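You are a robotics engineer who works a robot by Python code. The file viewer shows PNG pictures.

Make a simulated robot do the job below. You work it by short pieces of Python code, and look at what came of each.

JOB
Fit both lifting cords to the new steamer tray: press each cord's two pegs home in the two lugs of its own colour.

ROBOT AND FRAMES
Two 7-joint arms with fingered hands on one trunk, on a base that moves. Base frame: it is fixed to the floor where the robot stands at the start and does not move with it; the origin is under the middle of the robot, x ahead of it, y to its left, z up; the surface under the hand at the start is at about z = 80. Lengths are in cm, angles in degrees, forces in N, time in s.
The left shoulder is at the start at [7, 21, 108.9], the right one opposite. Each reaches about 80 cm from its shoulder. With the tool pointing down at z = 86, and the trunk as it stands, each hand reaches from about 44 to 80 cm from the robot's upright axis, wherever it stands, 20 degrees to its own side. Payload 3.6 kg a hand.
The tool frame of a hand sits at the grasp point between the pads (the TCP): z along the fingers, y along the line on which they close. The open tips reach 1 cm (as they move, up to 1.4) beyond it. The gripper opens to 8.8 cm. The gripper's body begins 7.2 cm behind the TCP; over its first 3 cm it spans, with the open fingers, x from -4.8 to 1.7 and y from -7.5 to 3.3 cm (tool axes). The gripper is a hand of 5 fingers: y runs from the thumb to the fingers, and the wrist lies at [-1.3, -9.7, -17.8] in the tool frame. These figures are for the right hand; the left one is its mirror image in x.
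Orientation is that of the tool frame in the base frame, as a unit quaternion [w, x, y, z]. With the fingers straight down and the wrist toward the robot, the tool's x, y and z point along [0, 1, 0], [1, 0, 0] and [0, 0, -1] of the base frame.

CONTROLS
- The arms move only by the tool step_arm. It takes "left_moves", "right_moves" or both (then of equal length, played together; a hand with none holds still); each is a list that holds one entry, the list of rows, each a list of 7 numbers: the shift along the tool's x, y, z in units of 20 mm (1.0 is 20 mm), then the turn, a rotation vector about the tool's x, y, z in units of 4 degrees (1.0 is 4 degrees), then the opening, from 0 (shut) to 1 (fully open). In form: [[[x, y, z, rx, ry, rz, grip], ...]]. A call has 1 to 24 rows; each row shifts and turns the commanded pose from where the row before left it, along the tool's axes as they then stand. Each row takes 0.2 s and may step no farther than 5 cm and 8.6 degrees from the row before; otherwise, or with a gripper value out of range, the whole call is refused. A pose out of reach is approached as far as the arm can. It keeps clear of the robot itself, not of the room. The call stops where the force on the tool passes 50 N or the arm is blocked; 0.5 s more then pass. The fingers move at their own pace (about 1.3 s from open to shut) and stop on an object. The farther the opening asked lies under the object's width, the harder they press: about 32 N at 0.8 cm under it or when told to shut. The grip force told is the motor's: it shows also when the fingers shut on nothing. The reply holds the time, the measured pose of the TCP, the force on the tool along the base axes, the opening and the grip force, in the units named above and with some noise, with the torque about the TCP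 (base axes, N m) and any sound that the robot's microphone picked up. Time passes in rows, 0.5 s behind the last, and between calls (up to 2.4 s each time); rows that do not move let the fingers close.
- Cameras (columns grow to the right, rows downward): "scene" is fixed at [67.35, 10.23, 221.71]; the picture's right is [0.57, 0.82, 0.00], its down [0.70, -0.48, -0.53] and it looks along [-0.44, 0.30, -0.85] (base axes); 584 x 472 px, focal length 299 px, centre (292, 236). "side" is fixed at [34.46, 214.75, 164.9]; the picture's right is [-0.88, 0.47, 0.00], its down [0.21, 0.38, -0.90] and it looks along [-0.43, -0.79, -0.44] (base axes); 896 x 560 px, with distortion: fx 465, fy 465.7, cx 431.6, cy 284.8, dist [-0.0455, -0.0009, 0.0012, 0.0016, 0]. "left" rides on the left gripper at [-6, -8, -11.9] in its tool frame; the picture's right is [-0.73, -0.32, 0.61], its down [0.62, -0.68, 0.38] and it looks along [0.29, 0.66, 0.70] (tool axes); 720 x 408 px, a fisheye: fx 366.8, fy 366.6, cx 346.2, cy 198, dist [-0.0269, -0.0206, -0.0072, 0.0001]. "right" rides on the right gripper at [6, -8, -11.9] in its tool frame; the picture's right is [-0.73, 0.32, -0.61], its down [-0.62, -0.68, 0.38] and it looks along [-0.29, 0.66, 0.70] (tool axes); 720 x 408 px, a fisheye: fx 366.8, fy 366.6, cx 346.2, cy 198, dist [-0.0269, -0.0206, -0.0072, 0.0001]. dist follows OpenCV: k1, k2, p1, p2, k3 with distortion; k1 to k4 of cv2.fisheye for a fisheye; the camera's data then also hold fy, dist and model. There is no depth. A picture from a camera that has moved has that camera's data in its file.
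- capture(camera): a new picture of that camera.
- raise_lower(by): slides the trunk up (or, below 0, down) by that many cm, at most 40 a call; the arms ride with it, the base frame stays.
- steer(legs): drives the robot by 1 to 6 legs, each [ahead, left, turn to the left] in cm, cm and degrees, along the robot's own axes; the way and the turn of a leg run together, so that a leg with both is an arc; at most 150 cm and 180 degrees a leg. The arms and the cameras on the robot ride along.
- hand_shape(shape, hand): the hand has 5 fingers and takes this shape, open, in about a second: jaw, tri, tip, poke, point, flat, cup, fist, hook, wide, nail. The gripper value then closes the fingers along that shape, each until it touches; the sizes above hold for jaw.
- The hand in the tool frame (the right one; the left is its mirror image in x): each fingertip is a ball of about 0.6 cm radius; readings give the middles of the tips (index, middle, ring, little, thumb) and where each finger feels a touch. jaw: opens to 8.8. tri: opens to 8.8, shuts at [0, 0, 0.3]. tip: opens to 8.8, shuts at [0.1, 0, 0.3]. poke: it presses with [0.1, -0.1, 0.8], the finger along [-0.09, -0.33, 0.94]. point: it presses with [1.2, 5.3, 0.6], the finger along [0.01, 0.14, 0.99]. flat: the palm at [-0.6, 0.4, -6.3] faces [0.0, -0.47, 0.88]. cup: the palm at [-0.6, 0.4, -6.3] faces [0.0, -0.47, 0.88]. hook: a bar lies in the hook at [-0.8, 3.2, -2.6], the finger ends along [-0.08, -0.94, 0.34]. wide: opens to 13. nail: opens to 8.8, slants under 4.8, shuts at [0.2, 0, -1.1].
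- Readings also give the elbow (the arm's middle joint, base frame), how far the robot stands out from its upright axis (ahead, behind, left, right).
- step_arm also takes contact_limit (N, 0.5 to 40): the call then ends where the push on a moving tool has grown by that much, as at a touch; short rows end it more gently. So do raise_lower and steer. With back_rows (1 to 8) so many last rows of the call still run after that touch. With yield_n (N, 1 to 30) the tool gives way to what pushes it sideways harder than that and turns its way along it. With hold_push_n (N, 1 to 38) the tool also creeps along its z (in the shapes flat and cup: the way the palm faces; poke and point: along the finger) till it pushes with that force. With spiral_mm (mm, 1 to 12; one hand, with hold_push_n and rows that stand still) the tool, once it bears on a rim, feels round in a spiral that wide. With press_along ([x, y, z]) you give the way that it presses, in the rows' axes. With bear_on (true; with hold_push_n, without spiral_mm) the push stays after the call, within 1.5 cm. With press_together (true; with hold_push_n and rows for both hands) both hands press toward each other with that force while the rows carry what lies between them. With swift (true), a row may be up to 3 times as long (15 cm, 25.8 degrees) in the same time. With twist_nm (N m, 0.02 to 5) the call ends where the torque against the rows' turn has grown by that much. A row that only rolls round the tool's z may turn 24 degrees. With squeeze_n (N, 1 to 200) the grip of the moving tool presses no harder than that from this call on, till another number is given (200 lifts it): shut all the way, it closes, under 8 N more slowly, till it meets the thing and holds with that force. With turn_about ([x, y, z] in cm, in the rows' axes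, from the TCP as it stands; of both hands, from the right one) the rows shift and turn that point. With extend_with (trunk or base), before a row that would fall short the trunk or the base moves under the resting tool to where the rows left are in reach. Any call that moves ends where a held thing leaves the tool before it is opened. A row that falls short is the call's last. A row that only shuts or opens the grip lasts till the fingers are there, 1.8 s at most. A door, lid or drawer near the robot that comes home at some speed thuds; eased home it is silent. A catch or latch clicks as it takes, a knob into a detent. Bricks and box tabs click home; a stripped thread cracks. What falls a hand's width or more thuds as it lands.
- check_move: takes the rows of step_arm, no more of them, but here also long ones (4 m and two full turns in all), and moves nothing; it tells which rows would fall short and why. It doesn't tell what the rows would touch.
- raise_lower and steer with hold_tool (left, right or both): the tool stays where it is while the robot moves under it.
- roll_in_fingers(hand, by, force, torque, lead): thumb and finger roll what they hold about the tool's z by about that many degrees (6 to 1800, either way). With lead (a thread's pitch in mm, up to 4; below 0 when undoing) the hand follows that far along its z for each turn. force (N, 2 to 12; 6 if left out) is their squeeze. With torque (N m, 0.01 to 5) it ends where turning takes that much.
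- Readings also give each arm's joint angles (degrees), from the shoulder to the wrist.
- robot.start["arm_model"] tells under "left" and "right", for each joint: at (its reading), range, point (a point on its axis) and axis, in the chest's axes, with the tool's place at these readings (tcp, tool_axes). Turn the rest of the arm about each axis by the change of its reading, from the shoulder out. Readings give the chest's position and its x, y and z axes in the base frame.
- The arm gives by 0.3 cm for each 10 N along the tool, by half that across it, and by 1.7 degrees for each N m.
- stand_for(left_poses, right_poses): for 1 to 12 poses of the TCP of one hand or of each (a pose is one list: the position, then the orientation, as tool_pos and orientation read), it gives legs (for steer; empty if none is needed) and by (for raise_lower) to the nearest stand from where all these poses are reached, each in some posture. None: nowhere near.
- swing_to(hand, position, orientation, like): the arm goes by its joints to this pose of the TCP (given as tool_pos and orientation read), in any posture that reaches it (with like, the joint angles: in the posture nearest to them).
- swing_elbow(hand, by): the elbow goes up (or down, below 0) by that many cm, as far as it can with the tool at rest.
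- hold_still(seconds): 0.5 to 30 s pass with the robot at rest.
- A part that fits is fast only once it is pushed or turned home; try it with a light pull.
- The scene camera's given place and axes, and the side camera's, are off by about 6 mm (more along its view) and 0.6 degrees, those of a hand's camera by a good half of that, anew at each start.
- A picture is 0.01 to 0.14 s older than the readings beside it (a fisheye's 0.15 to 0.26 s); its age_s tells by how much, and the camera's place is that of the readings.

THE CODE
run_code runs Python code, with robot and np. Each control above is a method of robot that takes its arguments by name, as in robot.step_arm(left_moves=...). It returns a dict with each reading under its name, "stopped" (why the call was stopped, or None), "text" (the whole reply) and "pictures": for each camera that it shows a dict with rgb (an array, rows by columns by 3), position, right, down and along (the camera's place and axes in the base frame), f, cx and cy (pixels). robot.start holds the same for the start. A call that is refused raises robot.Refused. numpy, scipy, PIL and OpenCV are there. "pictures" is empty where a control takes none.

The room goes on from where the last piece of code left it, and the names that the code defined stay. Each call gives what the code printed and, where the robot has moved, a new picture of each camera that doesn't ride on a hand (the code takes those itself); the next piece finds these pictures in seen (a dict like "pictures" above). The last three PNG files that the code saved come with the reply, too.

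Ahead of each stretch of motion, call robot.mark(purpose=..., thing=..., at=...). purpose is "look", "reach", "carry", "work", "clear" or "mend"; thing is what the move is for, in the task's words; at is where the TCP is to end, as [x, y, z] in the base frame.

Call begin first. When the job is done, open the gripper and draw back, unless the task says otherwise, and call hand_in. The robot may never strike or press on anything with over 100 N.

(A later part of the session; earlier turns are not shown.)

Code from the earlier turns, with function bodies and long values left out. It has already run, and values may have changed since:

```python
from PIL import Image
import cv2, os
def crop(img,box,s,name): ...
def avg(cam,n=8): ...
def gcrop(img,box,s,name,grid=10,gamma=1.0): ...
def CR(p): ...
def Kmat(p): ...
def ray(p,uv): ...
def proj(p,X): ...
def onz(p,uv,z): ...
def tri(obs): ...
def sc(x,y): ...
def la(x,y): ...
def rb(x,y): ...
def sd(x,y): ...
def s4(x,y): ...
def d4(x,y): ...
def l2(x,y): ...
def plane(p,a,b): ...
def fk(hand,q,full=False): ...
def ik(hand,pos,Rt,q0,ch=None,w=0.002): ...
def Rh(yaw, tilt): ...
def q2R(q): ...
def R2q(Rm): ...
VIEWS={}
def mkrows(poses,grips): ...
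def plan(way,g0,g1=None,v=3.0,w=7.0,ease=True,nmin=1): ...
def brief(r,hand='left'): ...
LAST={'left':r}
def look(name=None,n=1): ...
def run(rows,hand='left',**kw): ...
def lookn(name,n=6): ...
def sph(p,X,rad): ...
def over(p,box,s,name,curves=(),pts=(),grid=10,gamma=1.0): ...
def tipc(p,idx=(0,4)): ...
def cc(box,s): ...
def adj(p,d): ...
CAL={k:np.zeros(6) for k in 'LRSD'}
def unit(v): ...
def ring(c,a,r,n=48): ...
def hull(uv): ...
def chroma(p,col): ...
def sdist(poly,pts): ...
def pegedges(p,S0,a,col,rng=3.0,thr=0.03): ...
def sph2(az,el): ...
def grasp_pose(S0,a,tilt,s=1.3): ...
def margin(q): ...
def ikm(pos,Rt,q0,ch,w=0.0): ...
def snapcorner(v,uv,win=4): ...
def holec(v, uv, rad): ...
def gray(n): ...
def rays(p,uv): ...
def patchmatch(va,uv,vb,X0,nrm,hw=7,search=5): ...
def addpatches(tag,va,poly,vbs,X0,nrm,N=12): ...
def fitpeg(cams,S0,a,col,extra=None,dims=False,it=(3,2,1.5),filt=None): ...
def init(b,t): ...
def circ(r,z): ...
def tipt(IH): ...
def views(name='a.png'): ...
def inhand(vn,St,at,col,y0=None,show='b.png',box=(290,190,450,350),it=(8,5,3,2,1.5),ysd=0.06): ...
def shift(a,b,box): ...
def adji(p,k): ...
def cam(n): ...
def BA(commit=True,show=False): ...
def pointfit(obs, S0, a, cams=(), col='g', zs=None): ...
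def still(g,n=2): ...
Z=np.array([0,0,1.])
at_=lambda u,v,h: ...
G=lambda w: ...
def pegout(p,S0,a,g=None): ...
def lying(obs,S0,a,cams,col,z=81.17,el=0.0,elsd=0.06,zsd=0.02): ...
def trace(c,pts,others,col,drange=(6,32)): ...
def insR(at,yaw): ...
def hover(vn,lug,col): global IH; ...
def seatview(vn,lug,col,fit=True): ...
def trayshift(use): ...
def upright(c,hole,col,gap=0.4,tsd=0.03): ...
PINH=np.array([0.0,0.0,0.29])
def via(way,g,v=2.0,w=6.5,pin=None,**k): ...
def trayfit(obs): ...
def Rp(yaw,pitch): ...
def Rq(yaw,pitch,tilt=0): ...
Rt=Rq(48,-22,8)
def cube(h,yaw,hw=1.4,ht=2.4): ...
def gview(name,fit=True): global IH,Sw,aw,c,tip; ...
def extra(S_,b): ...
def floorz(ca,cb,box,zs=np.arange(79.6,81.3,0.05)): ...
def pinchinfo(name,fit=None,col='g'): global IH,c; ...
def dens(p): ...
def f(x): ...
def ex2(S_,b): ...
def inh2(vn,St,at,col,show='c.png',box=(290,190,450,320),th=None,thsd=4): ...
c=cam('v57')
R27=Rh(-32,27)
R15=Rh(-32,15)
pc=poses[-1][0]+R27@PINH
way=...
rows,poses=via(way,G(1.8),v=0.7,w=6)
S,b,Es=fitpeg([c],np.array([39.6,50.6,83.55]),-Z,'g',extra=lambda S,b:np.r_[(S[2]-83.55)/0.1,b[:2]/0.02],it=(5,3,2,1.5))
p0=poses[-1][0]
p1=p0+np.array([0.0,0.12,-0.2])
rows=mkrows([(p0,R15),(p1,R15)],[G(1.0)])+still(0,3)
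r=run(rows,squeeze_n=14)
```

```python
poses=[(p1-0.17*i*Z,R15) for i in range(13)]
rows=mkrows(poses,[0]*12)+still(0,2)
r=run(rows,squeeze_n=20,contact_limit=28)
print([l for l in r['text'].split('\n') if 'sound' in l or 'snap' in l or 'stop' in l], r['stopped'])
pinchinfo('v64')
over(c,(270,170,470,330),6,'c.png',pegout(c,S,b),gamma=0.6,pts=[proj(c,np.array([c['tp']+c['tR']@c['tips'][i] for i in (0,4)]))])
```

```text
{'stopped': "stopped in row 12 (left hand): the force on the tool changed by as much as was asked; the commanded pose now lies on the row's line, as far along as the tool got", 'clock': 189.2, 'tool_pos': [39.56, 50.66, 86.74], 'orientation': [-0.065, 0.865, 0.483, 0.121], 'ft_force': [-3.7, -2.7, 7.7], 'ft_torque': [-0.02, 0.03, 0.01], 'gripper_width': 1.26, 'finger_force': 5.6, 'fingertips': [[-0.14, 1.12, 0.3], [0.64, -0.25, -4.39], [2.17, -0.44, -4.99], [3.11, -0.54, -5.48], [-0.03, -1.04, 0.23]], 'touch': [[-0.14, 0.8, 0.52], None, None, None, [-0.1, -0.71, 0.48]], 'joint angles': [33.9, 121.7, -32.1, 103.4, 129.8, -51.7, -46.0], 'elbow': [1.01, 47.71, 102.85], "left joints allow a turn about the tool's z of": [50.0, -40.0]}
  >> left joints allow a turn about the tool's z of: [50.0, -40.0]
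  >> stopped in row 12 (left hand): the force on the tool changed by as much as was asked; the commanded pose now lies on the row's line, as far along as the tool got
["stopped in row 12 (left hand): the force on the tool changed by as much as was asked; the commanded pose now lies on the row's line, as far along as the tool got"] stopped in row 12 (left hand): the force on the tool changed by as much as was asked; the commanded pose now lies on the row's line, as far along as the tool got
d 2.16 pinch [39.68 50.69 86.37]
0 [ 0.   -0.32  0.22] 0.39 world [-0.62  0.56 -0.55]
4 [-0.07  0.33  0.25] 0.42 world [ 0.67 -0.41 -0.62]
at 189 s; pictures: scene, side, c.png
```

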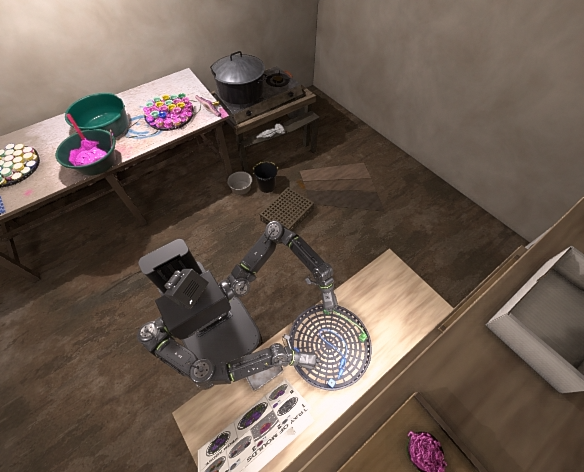

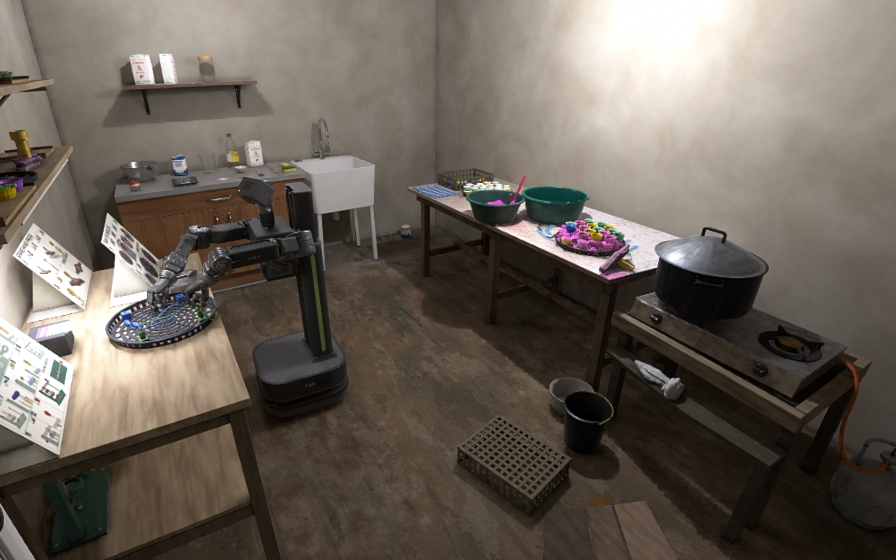

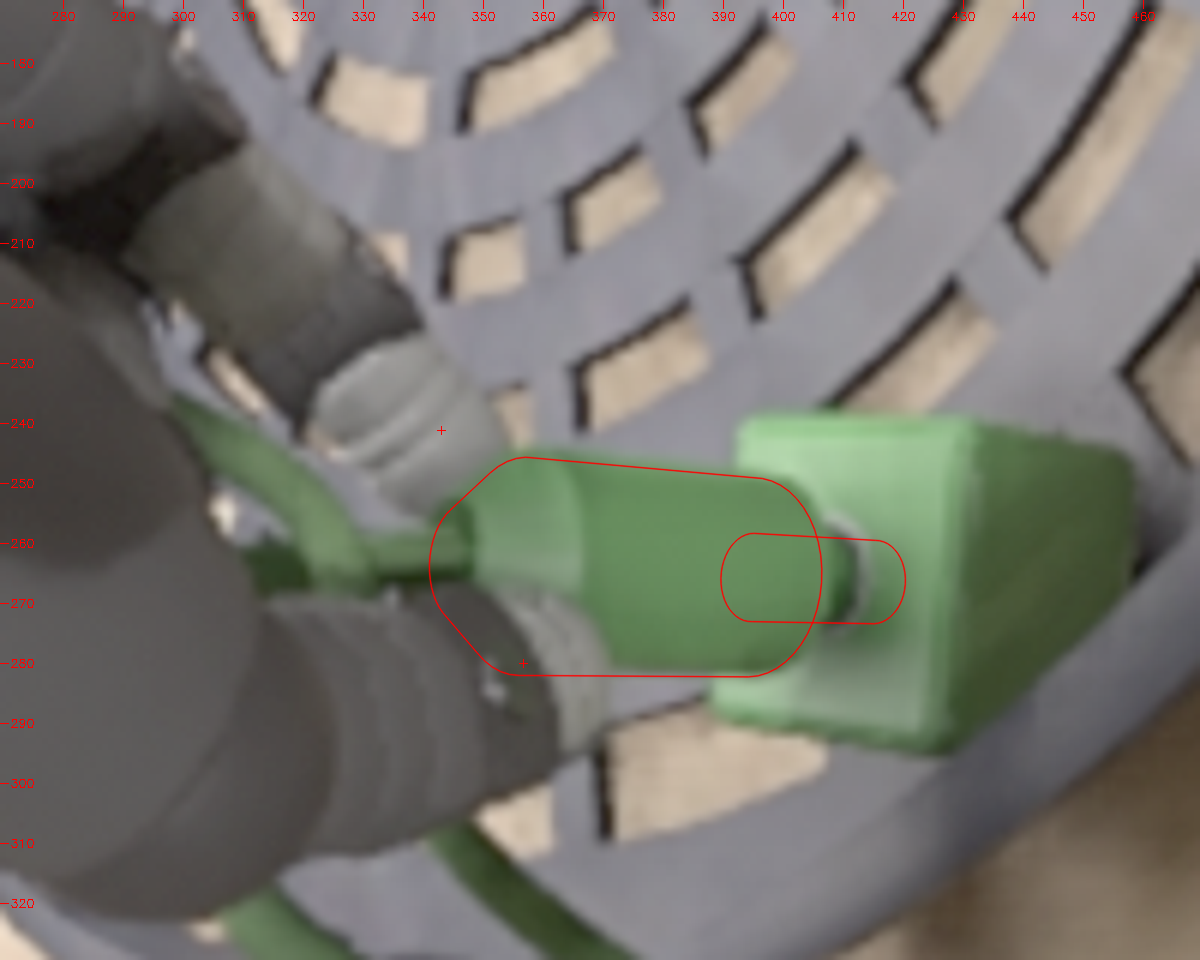

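```python
R2=Rh(-32,1)
pcm=np.array([*(p1+R15@PINH)[:2],85.9]); pc2=pcm+np.array([-0.15,-0.1,0.1])
rows,poses=via([(pcm,R15),(pc2,R2)],0,v=1,w=5)
rows+=mkrows([(poses[-1][0]-0.15*i*Z,R2) for i in range(4)],[0]*3)+still(0,3)
print(robot.check_move(left_moves=[rows])['text'][:200])
assert robot.check_move(left_moves=[rows])['text'].startswith('every')
r=run(rows)
pinchinfo('v65')
over(c,(270,170,470,330),6,'c.png',pegout(c,S,b),gamma=0.6,pts=[proj(c,np.array([c['tp']+c['tR']@c['tips'][i] for i in (0,4)]))])
```

```text
every row is in reach
left fingertips at the last pose, as now bent (base frame): [[40.5, 50.0, 85.6], [39.7, 51.3, 90.3], [40.2, 52.6, 91.0], [40.7, 53.4, 91.5], [38.7, 51.1, 85.7]]
{'stopped': None, 'clock': 191.2, 'tool_pos': [39.7, 50.63, 86.52], 'orientation': [-0.007, 0.874, 0.486, 0.014], 'ft_force': [-0.9, 1.9, 13.8], 'mean force': [-0.75, 1.23, 13.95], 'ft_torque': [0.03, -0.04, -0.02], 'gripper_width': 1.22, 'finger_force': 4.7, 'fingertips': [[-0.14, 1.12, 0.3], [0.64, -0.25, -4.39], [2.17, -0.44, -4.99], [3.11, -0.54, -5.48], [-0.03, -1.04, 0.23]], 'touch': [[-0.04, 0.83, 0.56], None, None, None, [0.01, -0.71, 0.4]], 'joint angles': [28.4, 115.4, -25.4, 92.1, 136.5, -65.6, -45.5], 'elbow': [3.62, 49.43, 101.2], "left joints allow a turn about the tool's z of": [30.0, -140.0]}
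  >> left joints allow a turn about the tool's z of: [30.0, -140.0]
d 2.16 pinch [39.53 50.65 86.33]
0 [ 0.1  -0.29  0.26] 0.4 world [-0.47  0.61 -0.64]
4 [0.04 0.33 0.17] 0.37 world [ 0.82 -0.36 -0.45]
at 191 s; pictures: scene, side, c.png
```

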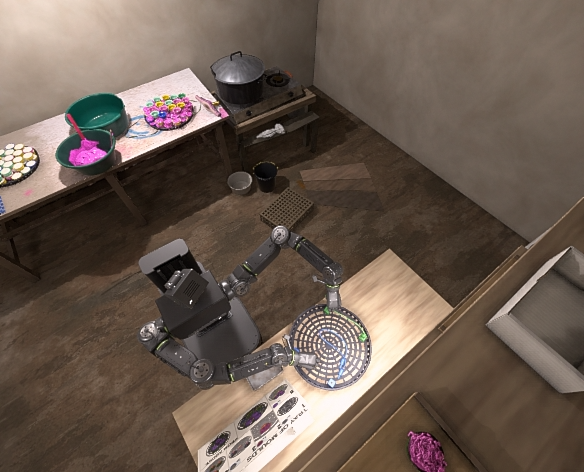

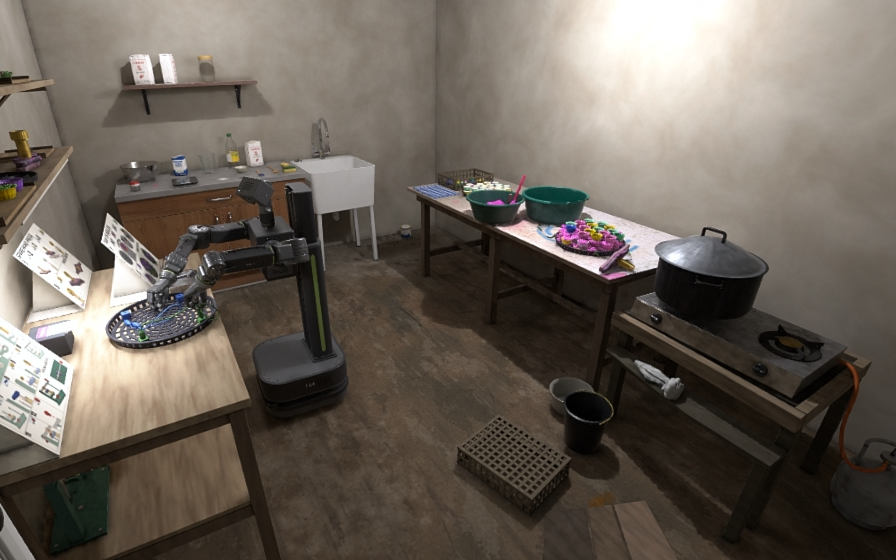

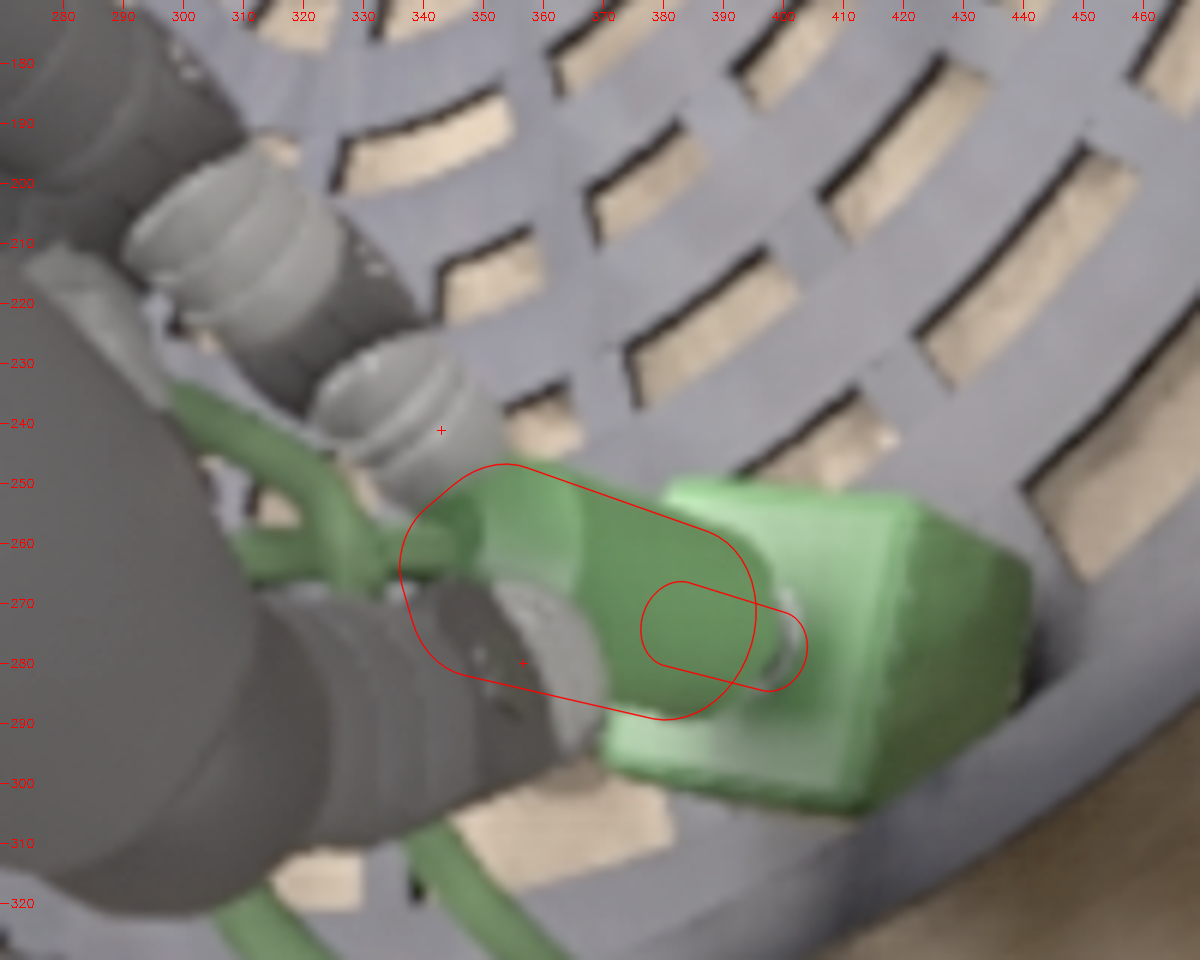

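```python
rows=mkrows([(np.array([0,0.02*i,-0.16*i]),R2) for i in range(7)],[0]*6)+still(0,3)
r=run(rows)
print([l for l in r['text'].split('\n') if 'sound' in l or 'snap' in l or 'stop' in l], r['stopped'])
pinchinfo('v66')
over(c,(270,170,470,330),6,'c.png',pegout(c,S,b),gamma=0.6,pts=[proj(c,np.array([c['tp']+c['tR']@c['tips'][i] for i in (0,4)]))])
```

```text
{'stopped': None, 'clock': 193.1, 'tool_pos': [39.68, 50.69, 85.93], 'orientation': [-0.005, 0.873, 0.487, 0.016], 'ft_force': [-0.6, -1.2, 18.8], 'mean force': [-1.04, -1.36, 19.4], 'ft_torque': [0.0, -0.05, 0.0], 'gripper_width': 1.34, 'finger_force': 4.7, 'fingertips': [[-0.1, 1.26, 0.33], [0.64, -0.25, -4.39], [2.17, -0.44, -4.99], [3.11, -0.54, -5.48], [-0.03, -1.04, 0.23]], 'touch': [[-0.09, 0.86, 0.53], None, None, None, [-0.15, -0.7, 0.43]], 'joint angles': [29.4, 114.9, -27.1, 92.4, 136.2, -64.9, -46.0], 'elbow': [3.74, 49.09, 100.52], "left joints allow a turn about the tool's z of": [30.0, -140.0]}
  >> left joints allow a turn about the tool's z of: [30.0, -140.0]
  >> heard: snap
['heard: snap'] None
d 2.3 pinch [39.71 50.64 85.72]
0 [ 0.01 -0.4   0.2 ] 0.45 world [-0.74  0.5  -0.45]
4 [-0.12  0.34  0.2 ] 0.41 world [ 0.56 -0.67 -0.49]
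at 193 s; pictures: scene, side, c.png
```

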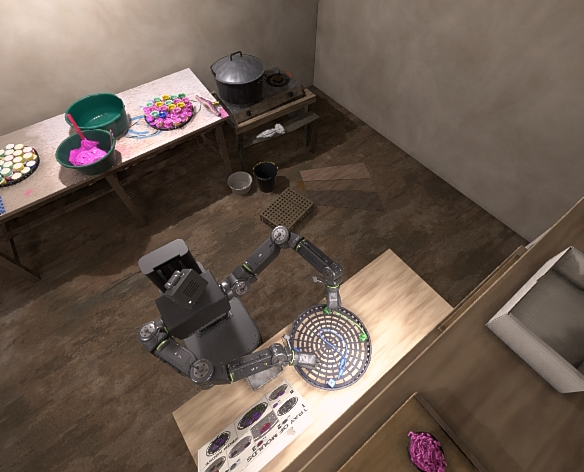

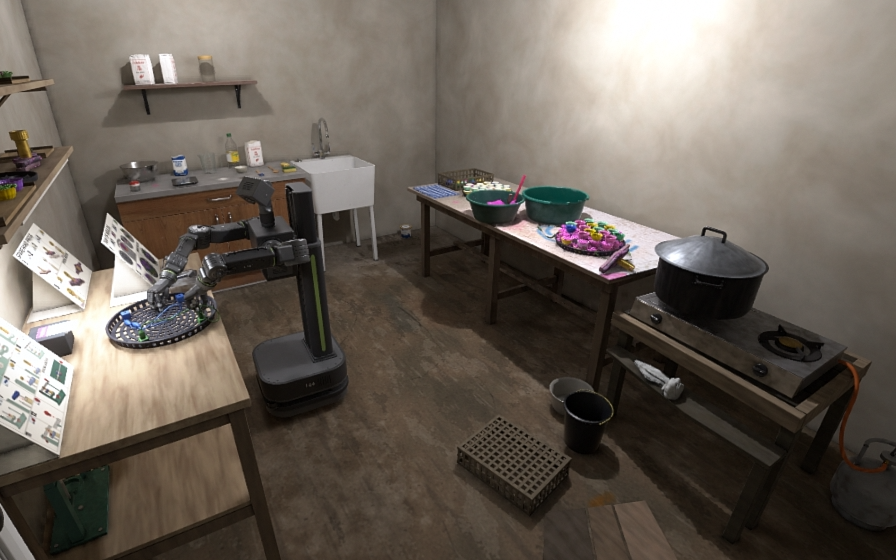

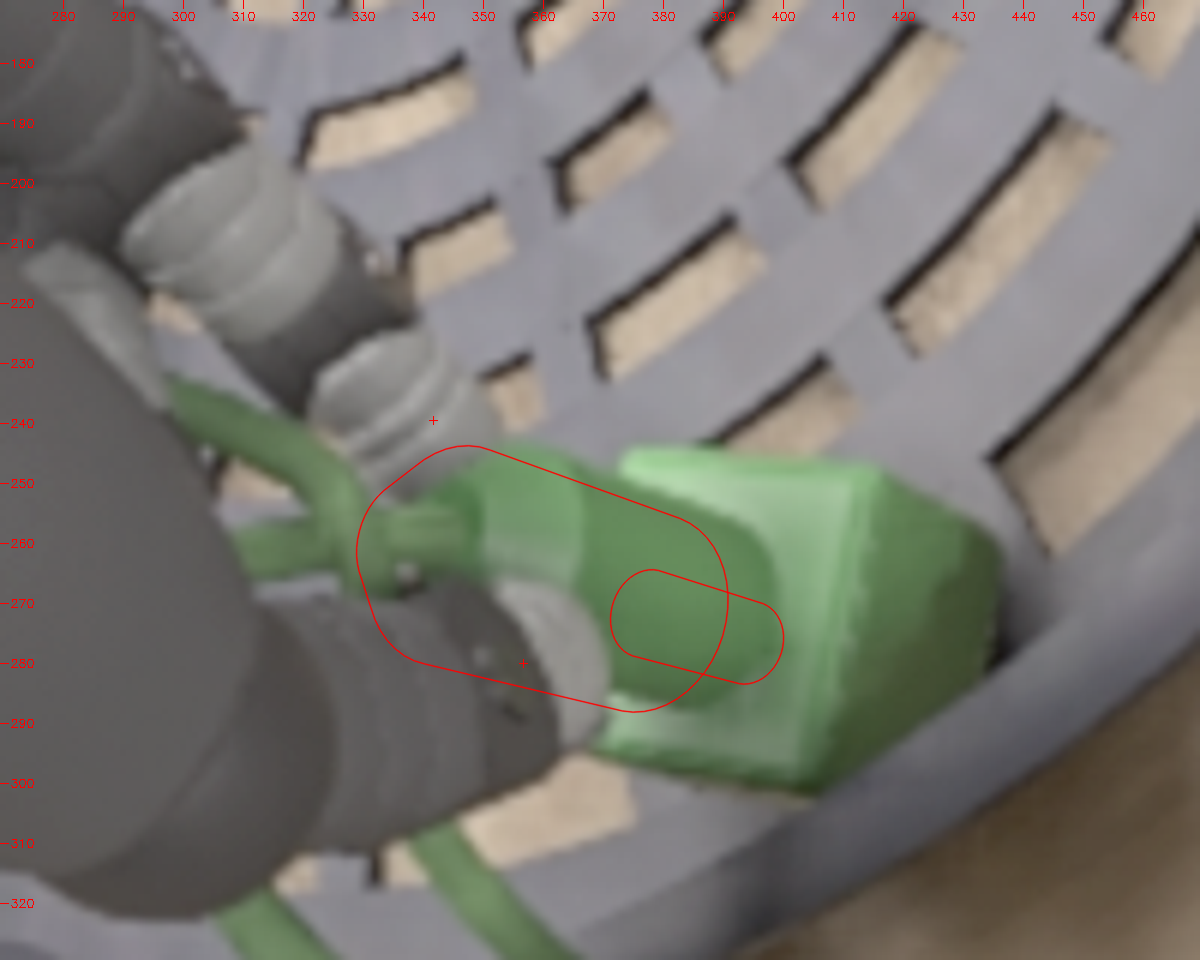

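```python
pr=np.array([53.2,32.7,80.6])
wayR=[(pr,Rt),(np.array([52.9,32.0,83.5]),Rt),(np.array([51.8,29.5,86.5]),Rt),(np.array([47.5,19,89.0]),Rt),(np.array([45,6,89.0]),Rt)]
rowsR,posesR=plan(wayR,0,v=2.2)
n=len(rowsR); print(n)
# left: unload, then drag
dl=[np.zeros(3),np.array([0,0,0.45]),np.array([0,0,0.8]),np.array([0,0,0.85]),np.array([0,0,0.85])]
m=n-4
for i in range(1,m+1):
    u=i/m; u=u-np.sin(2*np.pi*u)/(2*np.pi)*0.7
    dl.append(np.array([6.0*u,4.0*u,0.85]))
rowsL=mkrows([(d,R2) for d in dl],[0]*n)
rowsL+=still(0,2); rowsR+=still(0,2)
t=robot.check_move(left_moves=[rowsL],right_moves=[rowsR])['text']; print(t[:700])
```

```text
19
every row is in reach
left fingertips at the last pose, as now bent (base frame): [[46.5, 54.0, 85.6], [45.6, 55.4, 90.3], [46.2, 56.7, 90.9], [46.6, 57.6, 91.4], [44.7, 55.3, 85.7]]
right fingertips at the last pose, as now bent (base frame): [[45.0, 6.9, 88.5], [46.2, 5.8, 88.4], [47.0, 4.8, 88.4], [47.9, 3.6, 89.2], [45.3, 6.2, 88.6]]
at 193 s; pictures: scene, side
```

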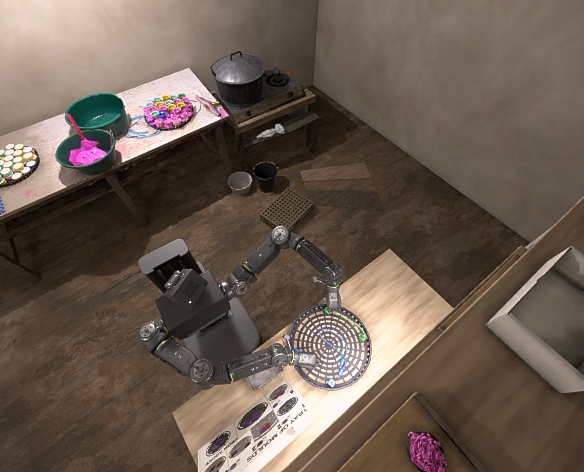

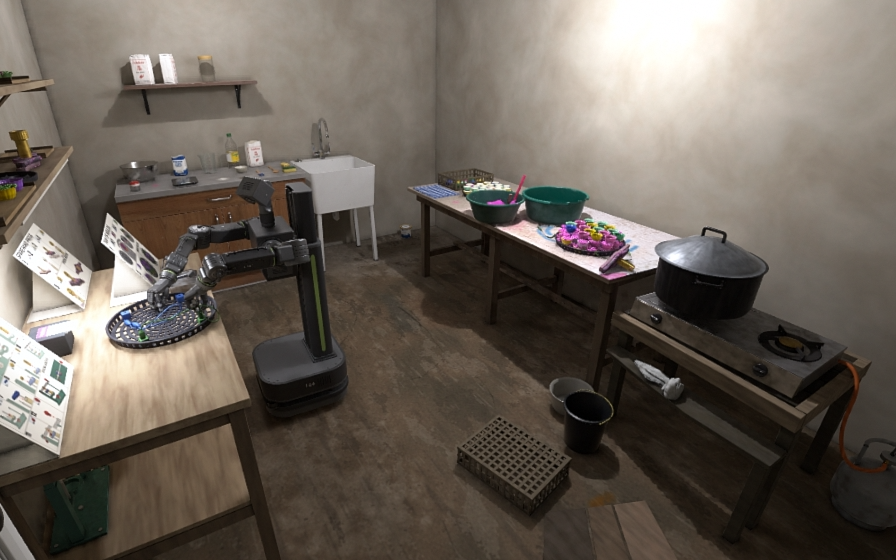

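```python
robot.mark(purpose='mend',thing='steamer tray: slide it back to its place, right hand clear',at=[45.7,54.7,86.1])
r=robot.step_arm(left_moves=[rowsL],right_moves=[rowsR])
LAST['left']=r; LAST['right']=r; brief(r,'left'); brief(r,'right')
Sn,Dn=views('a.png')
pinchinfo('v67')
Image.fromarray(VIEWS['v67']['rgb']).resize((1440,816),Image.LANCZOS).save('b.png')
Rn=adj(avg('right',6),CAL['R']); VIEWS['Rx']=Rn
Image.fromarray(Rn['rgb']).resize((1440,816),Image.LANCZOS).save('c.png')
```

```text
{'stopped': None, 'clock': 197.9, 'tool_pos': [45.61, 54.74, 86.18], 'orientation': [-0.006, 0.874, 0.485, 0.011], 'ft_force': [-2.8, -1.4, 5.6], 'mean force': [-2.55, -1.2, 5.6], 'ft_torque': [0.04, 0.01, -0.05], 'gripper_width': 1.18, 'finger_force': 4.9, 'fingertips': [[-0.11, 0.97, 0.29], [0.64, -0.25, -4.39], [2.17, -0.44, -4.99], [3.11, -0.54, -5.48], [-0.03, -1.04, 0.23]], 'touch': [[-0.14, 0.75, 0.51], None, None, None, [0.02, -0.68, 0.44]], 'joint angles': [-5.1, 111.3, 3.7, 70.6, 138.3, -70.4, -52.8], 'elbow': [10.83, 49.81, 99.67], "left joints allow a turn about the tool's z of": [20.0, -140.0]}
  >> left joints allow a turn about the tool's z of: [20.0, -140.0]
  >> right joints allow a turn about the tool's z of: [140.0, -110.0]
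{'stopped': None, 'clock': 197.9, 'tool_pos': [45.11, 6.16, 88.74], 'orientation': [0.005, 0.364, 0.909, 0.203], 'ft_force': [0.3, 0.4, 0.4], 'mean force': [-0.17, 0.03, -0.05], 'ft_torque': [0.0, 0.05, 0.01], 'gripper_width': 0.01, 'finger_force': 9.4, 'fingertips': [[0.61, 0.37, 0.41], [-1.0, 0.24, 0.32], [-2.31, 0.31, 0.02], [-3.62, 0.42, -0.97], [-0.04, 0.03, 0.06]], 'joint angles': [110.2, 35.2, -87.8, 120.4, 70.4, -46.7, 58.5], 'elbow': [32.4, -36.48, 98.48], "right joints allow a turn about the tool's z of": [140.0, -110.0]}
  >> left joints allow a turn about the tool's z of: [20.0, -140.0]
  >> right joints allow a turn about the tool's z of: [140.0, -110.0]
d 2.01 pinch [45.64 54.8  85.78]
0 [-0.03 -0.22  0.22] 0.31 world [-0.64  0.31 -0.71]
4 [0.05 0.36 0.21] 0.42 world [ 0.8  -0.34 -0.5 ]
at 198 s; pictures: scene, side, a.png, b.png, c.png
```

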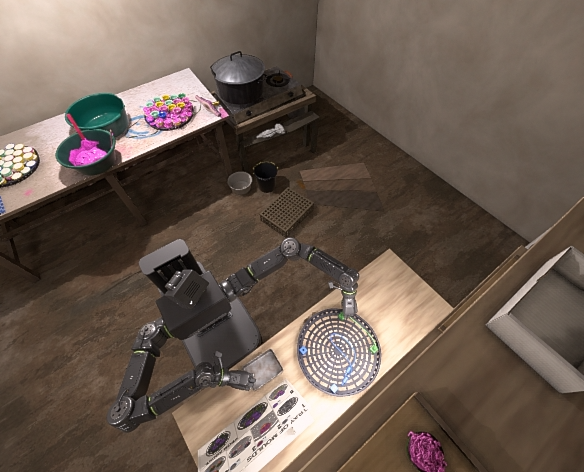

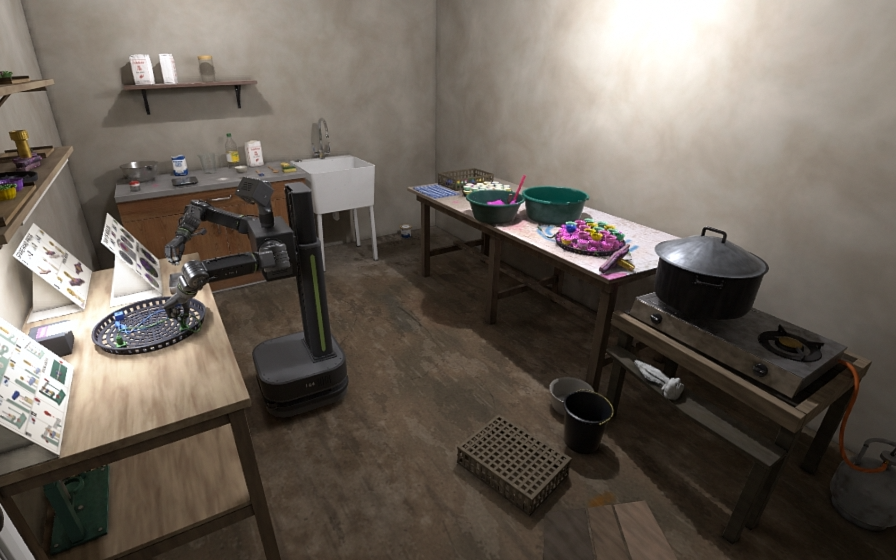

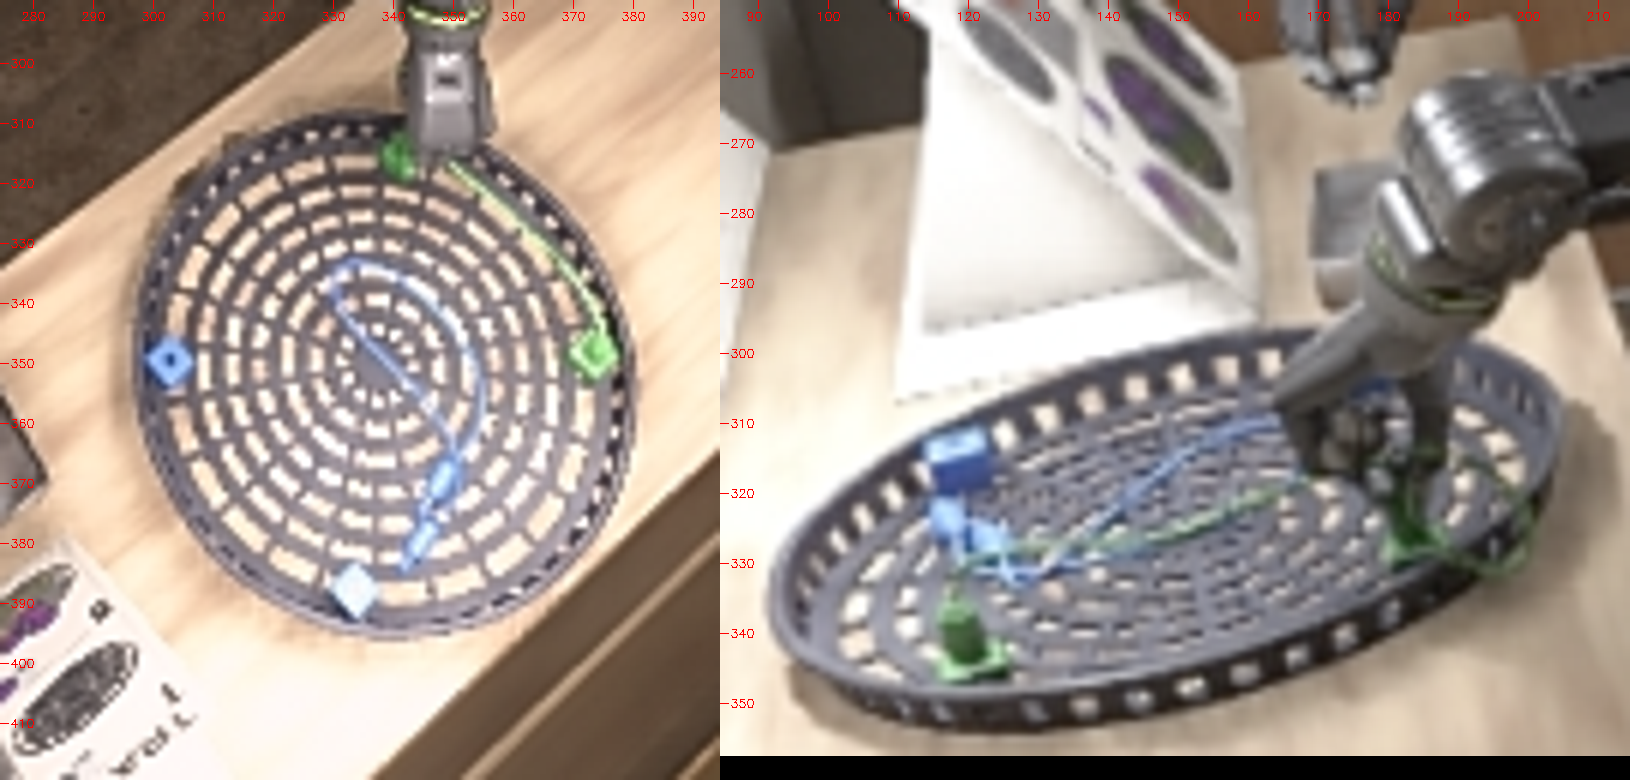

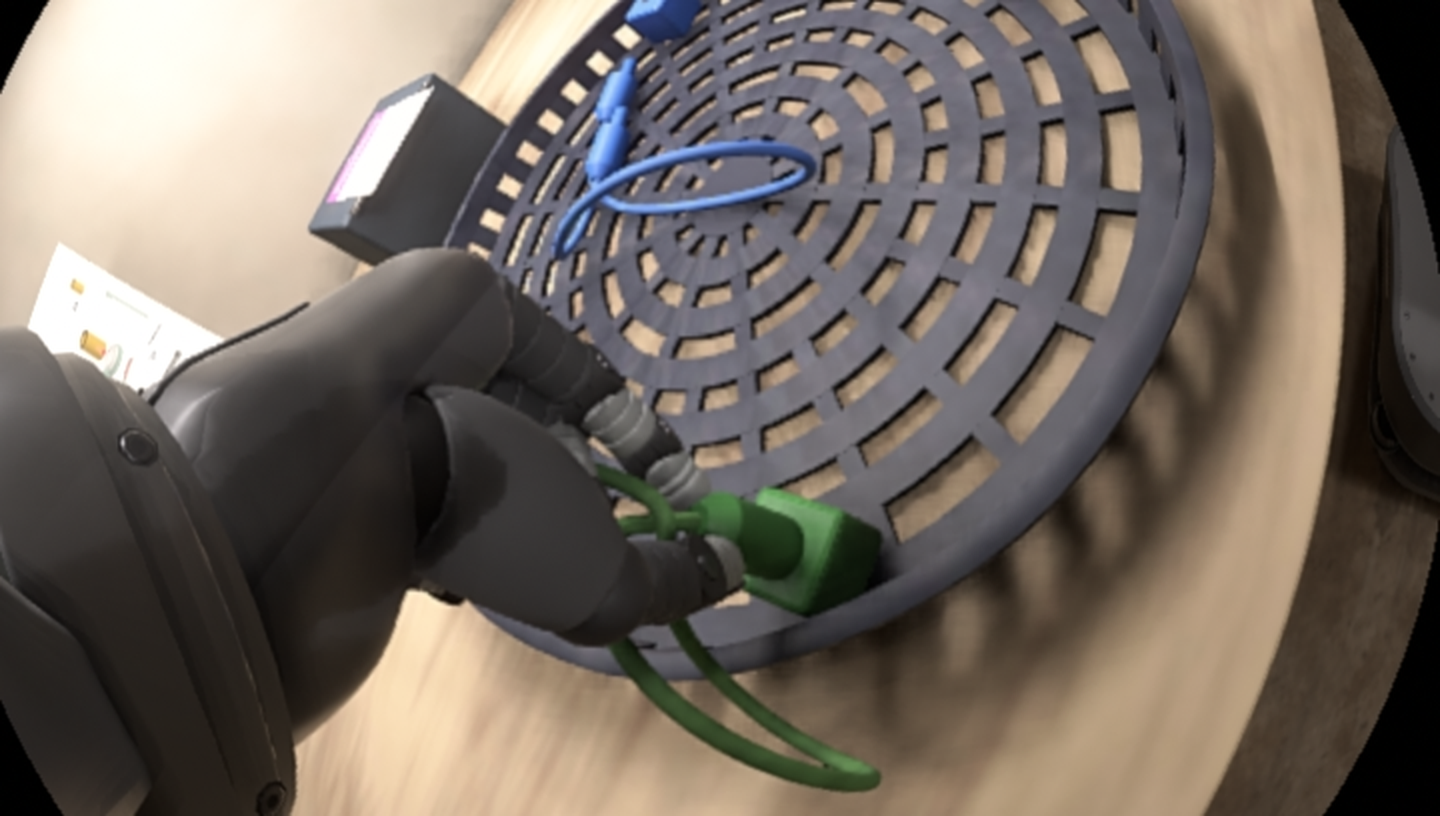

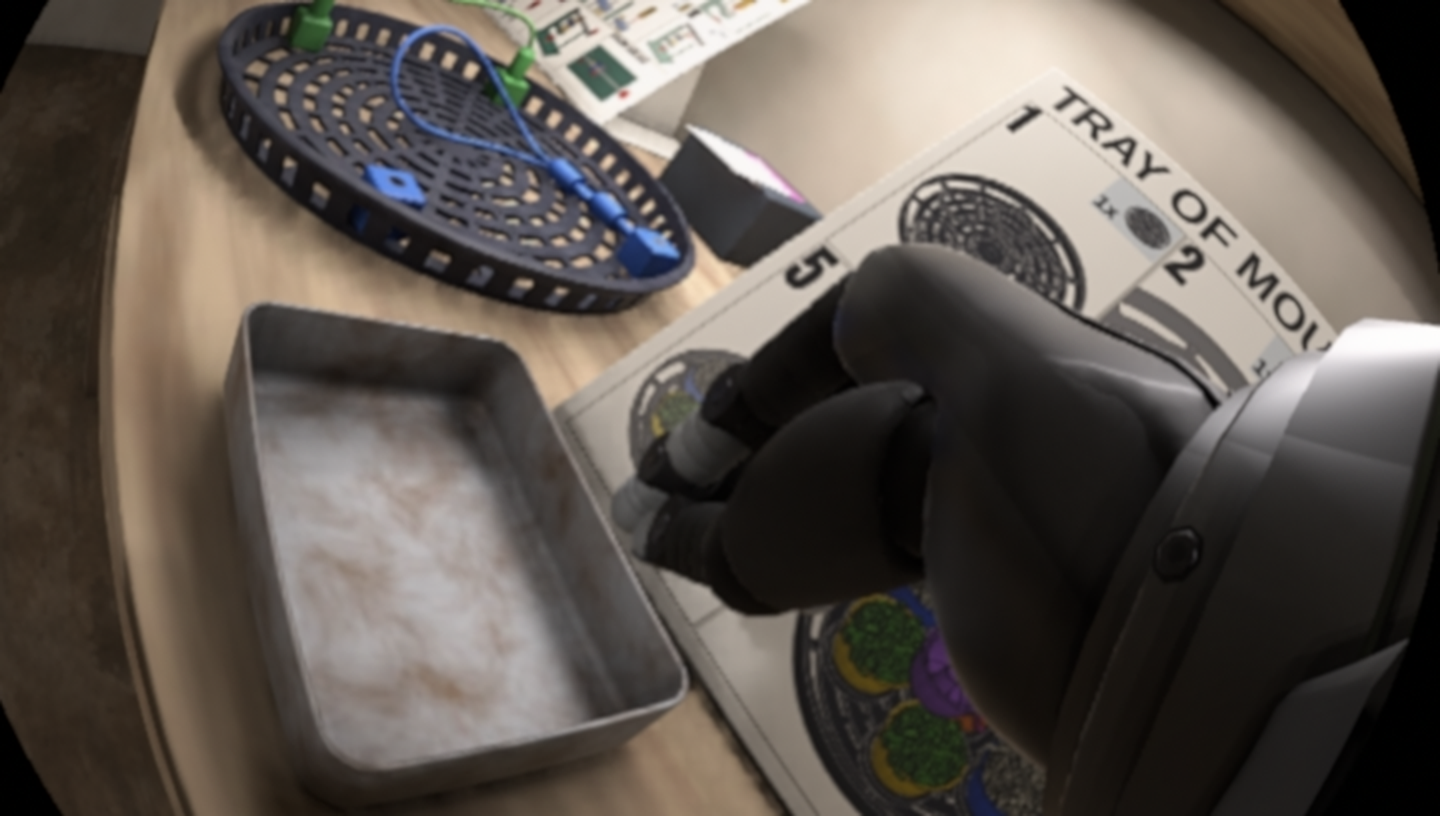

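```python
Sn=adj(avg('scene',10),CAL['S']); VIEWS['Sx']=Sn
over(Sn,(320,325,365,400),14,'a.png',grid=5)
over(Rn,(180,0,360,150),7,'b.png',gamma=0.8)
over(c,(260,0,420,140),7,'c.png',gamma=0.8)
print(onz(Sn,(302.8,349.3),82.84),onz(Sn,(334,388),82.84))
```

```text
[47.63 30.4  82.84] [67.45 32.08 82.84]
at 198 s; pictures: a.png, b.png, c.png
```

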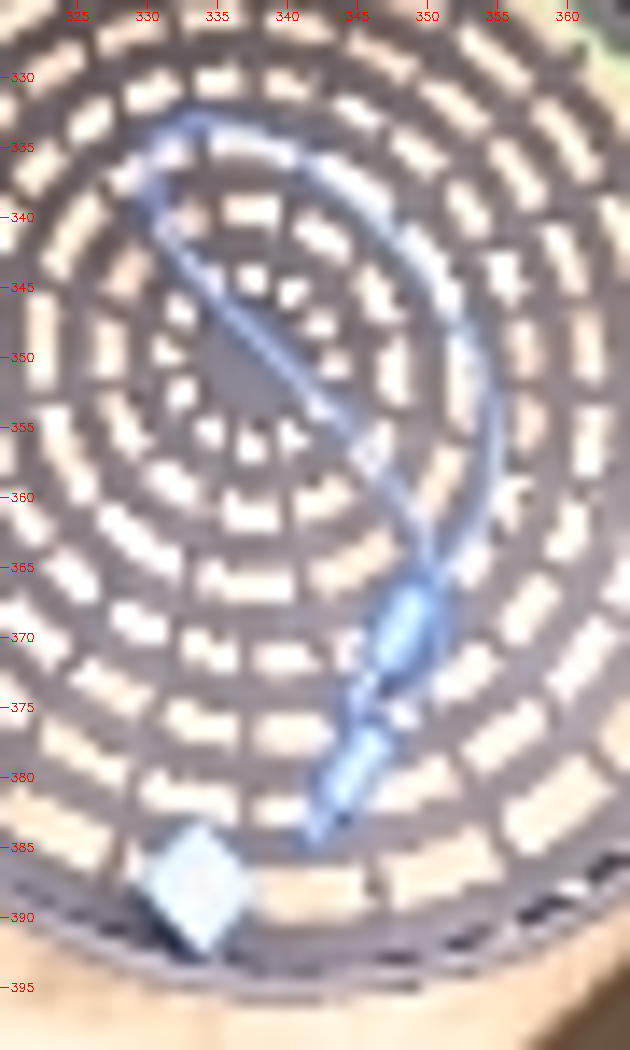

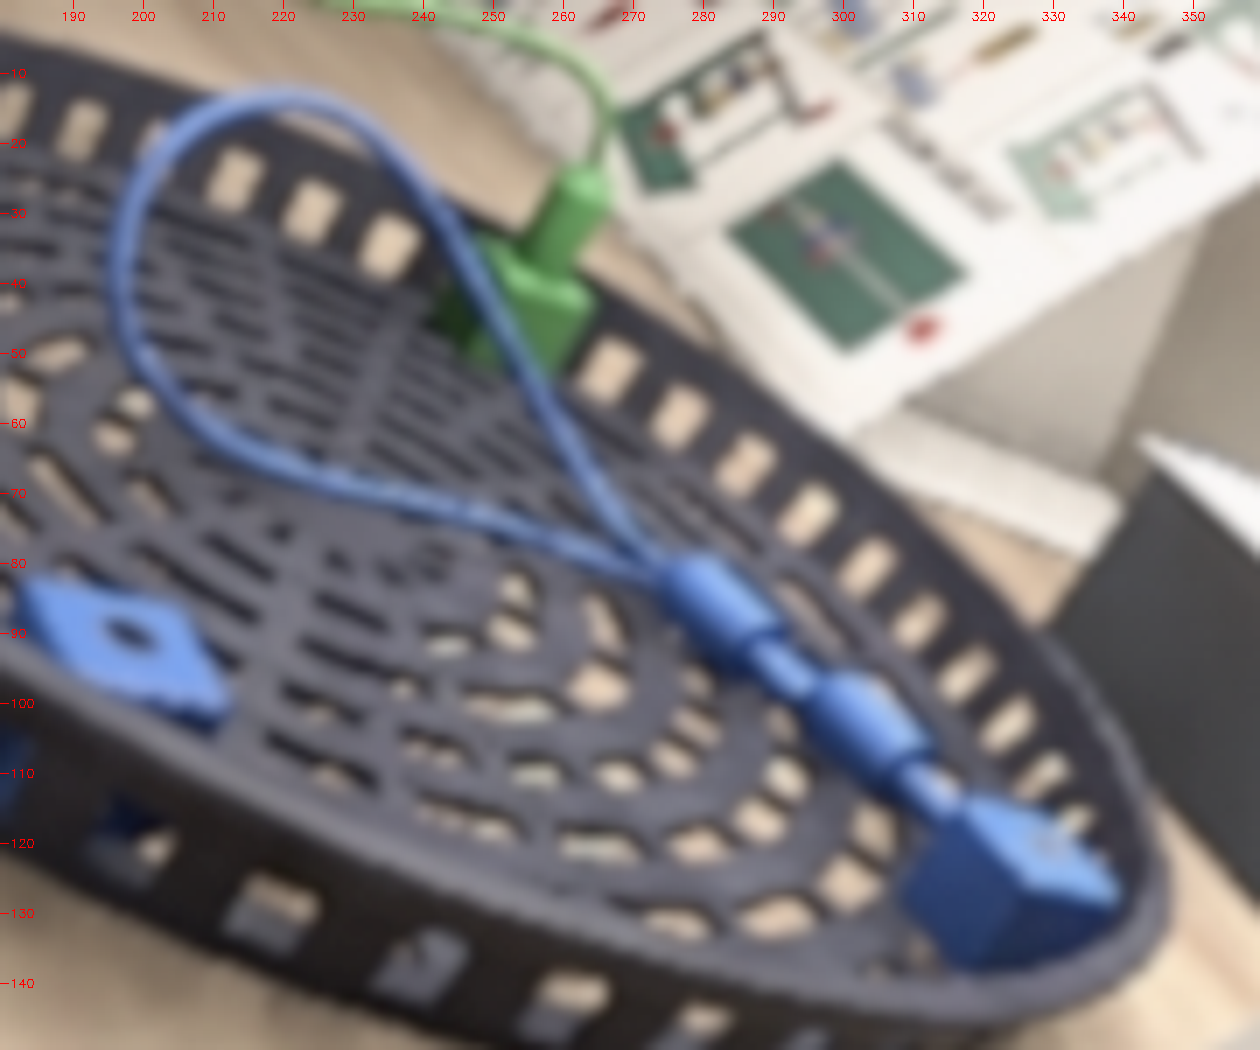

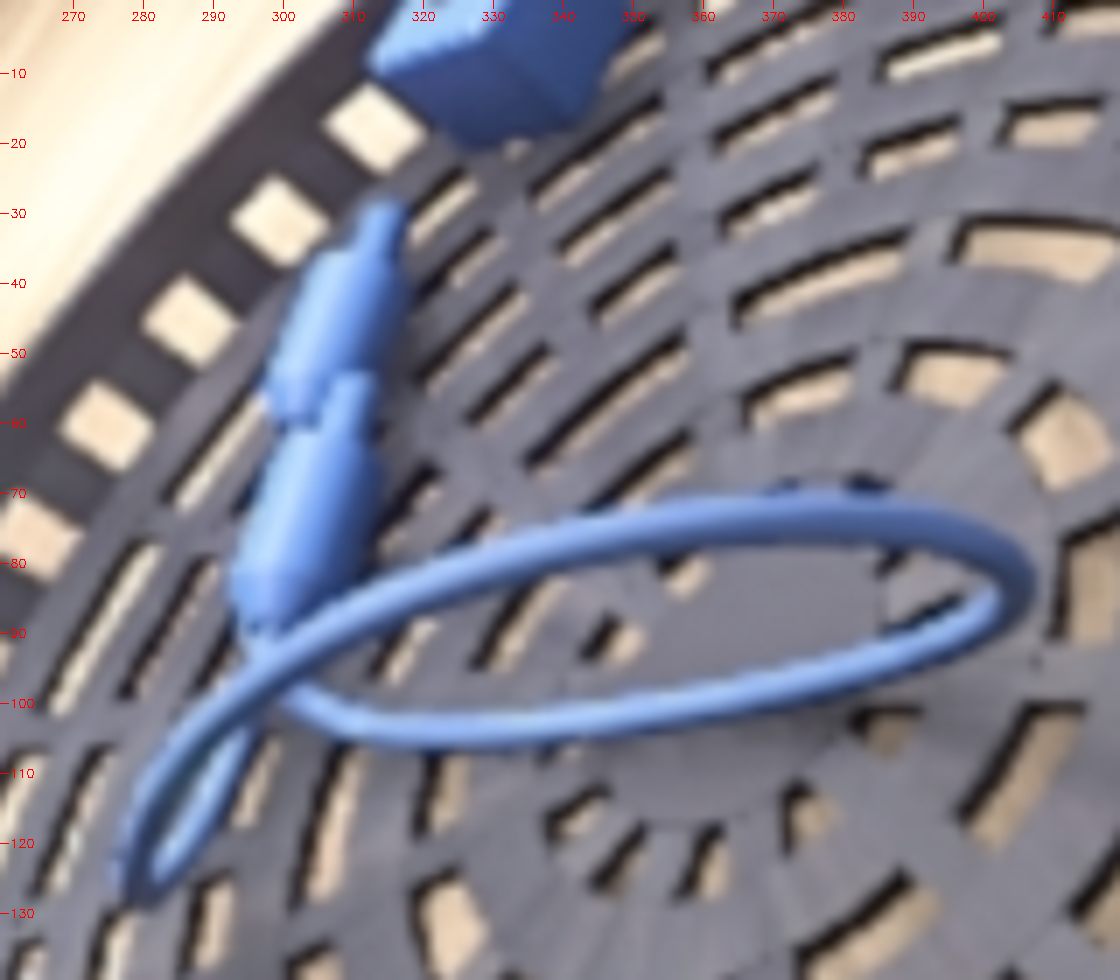

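```python
p=robot.start['pictures']; print(p.keys(), list(VIEWS.keys()))
i1=gcrop(p['scene']['rgb'],(285,295,395,410),7,'a.png',10,1.0); i2=gcrop(p['side']['rgb'],(85,270,215,360),7,'a.png',10,0.8)
h=max(i1.shape[0],i2.shape[0]); pad=lambda i:np.pad(i,((0,h-i.shape[0]),(0,0),(0,0)))
Image.fromarray(np.hstack([pad(i1),pad(i2)])).save('a.png')
ks=[k for k in VIEWS if k.startswith('v')]
sel=ks[::max(1,len(ks)//30)][:30]
ims=[]
for k in sel:
    im=cv2.resize(VIEWS[k]['rgb'],(360,204),interpolation=cv2.INTER_AREA).copy(); cv2.putText(im,k,(5,20),0,0.6,(255,0,0),2); ims.append(im)
while len(ims)%5: ims.append(np.zeros_like(ims[0]))
Image.fromarray(np.vstack([np.hstack(ims[i:i+5]) for i in range(0,len(ims),5)])).save('b.png')
```

```text
dict_keys(['scene', 'right', 'left', 'side']) ['v0', 'v1', 'R', 'S', 'D', 'v2', 'v3', 'v4', 'v5', 'v6', 'v7', 'v8', 'v9', 'v10', 'v11', 'v12', 'v13', 'v14', 'v15', 'v16', 'v17', 'v18', 'v19', 'v20', 'v21', 'v22', 'v23', 'v24', 'v25', 'v26', 'v27', 'v28', 'v29', 'v30', 'v31', 'v32', 'v33', 'v34', 'Sx', 'Dx', 'v35', 'v36', 'v37', 'v38', 'v39', 'v40', 'v41', 'v42', 'v43', 'v44', 'v45', 'v46', 'v47', 'v48', 'v49', 'v50', 'v51', 'v52', 'v53', 'v54', 'v55', 'v56', 'v57', 'v58', 'Rx', 'v59', 'v60', 'v61', 'v62', 'v63', 'v64', 'v65', 'v66', 'v67']
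at 198 s; pictures: a.png, b.png
```

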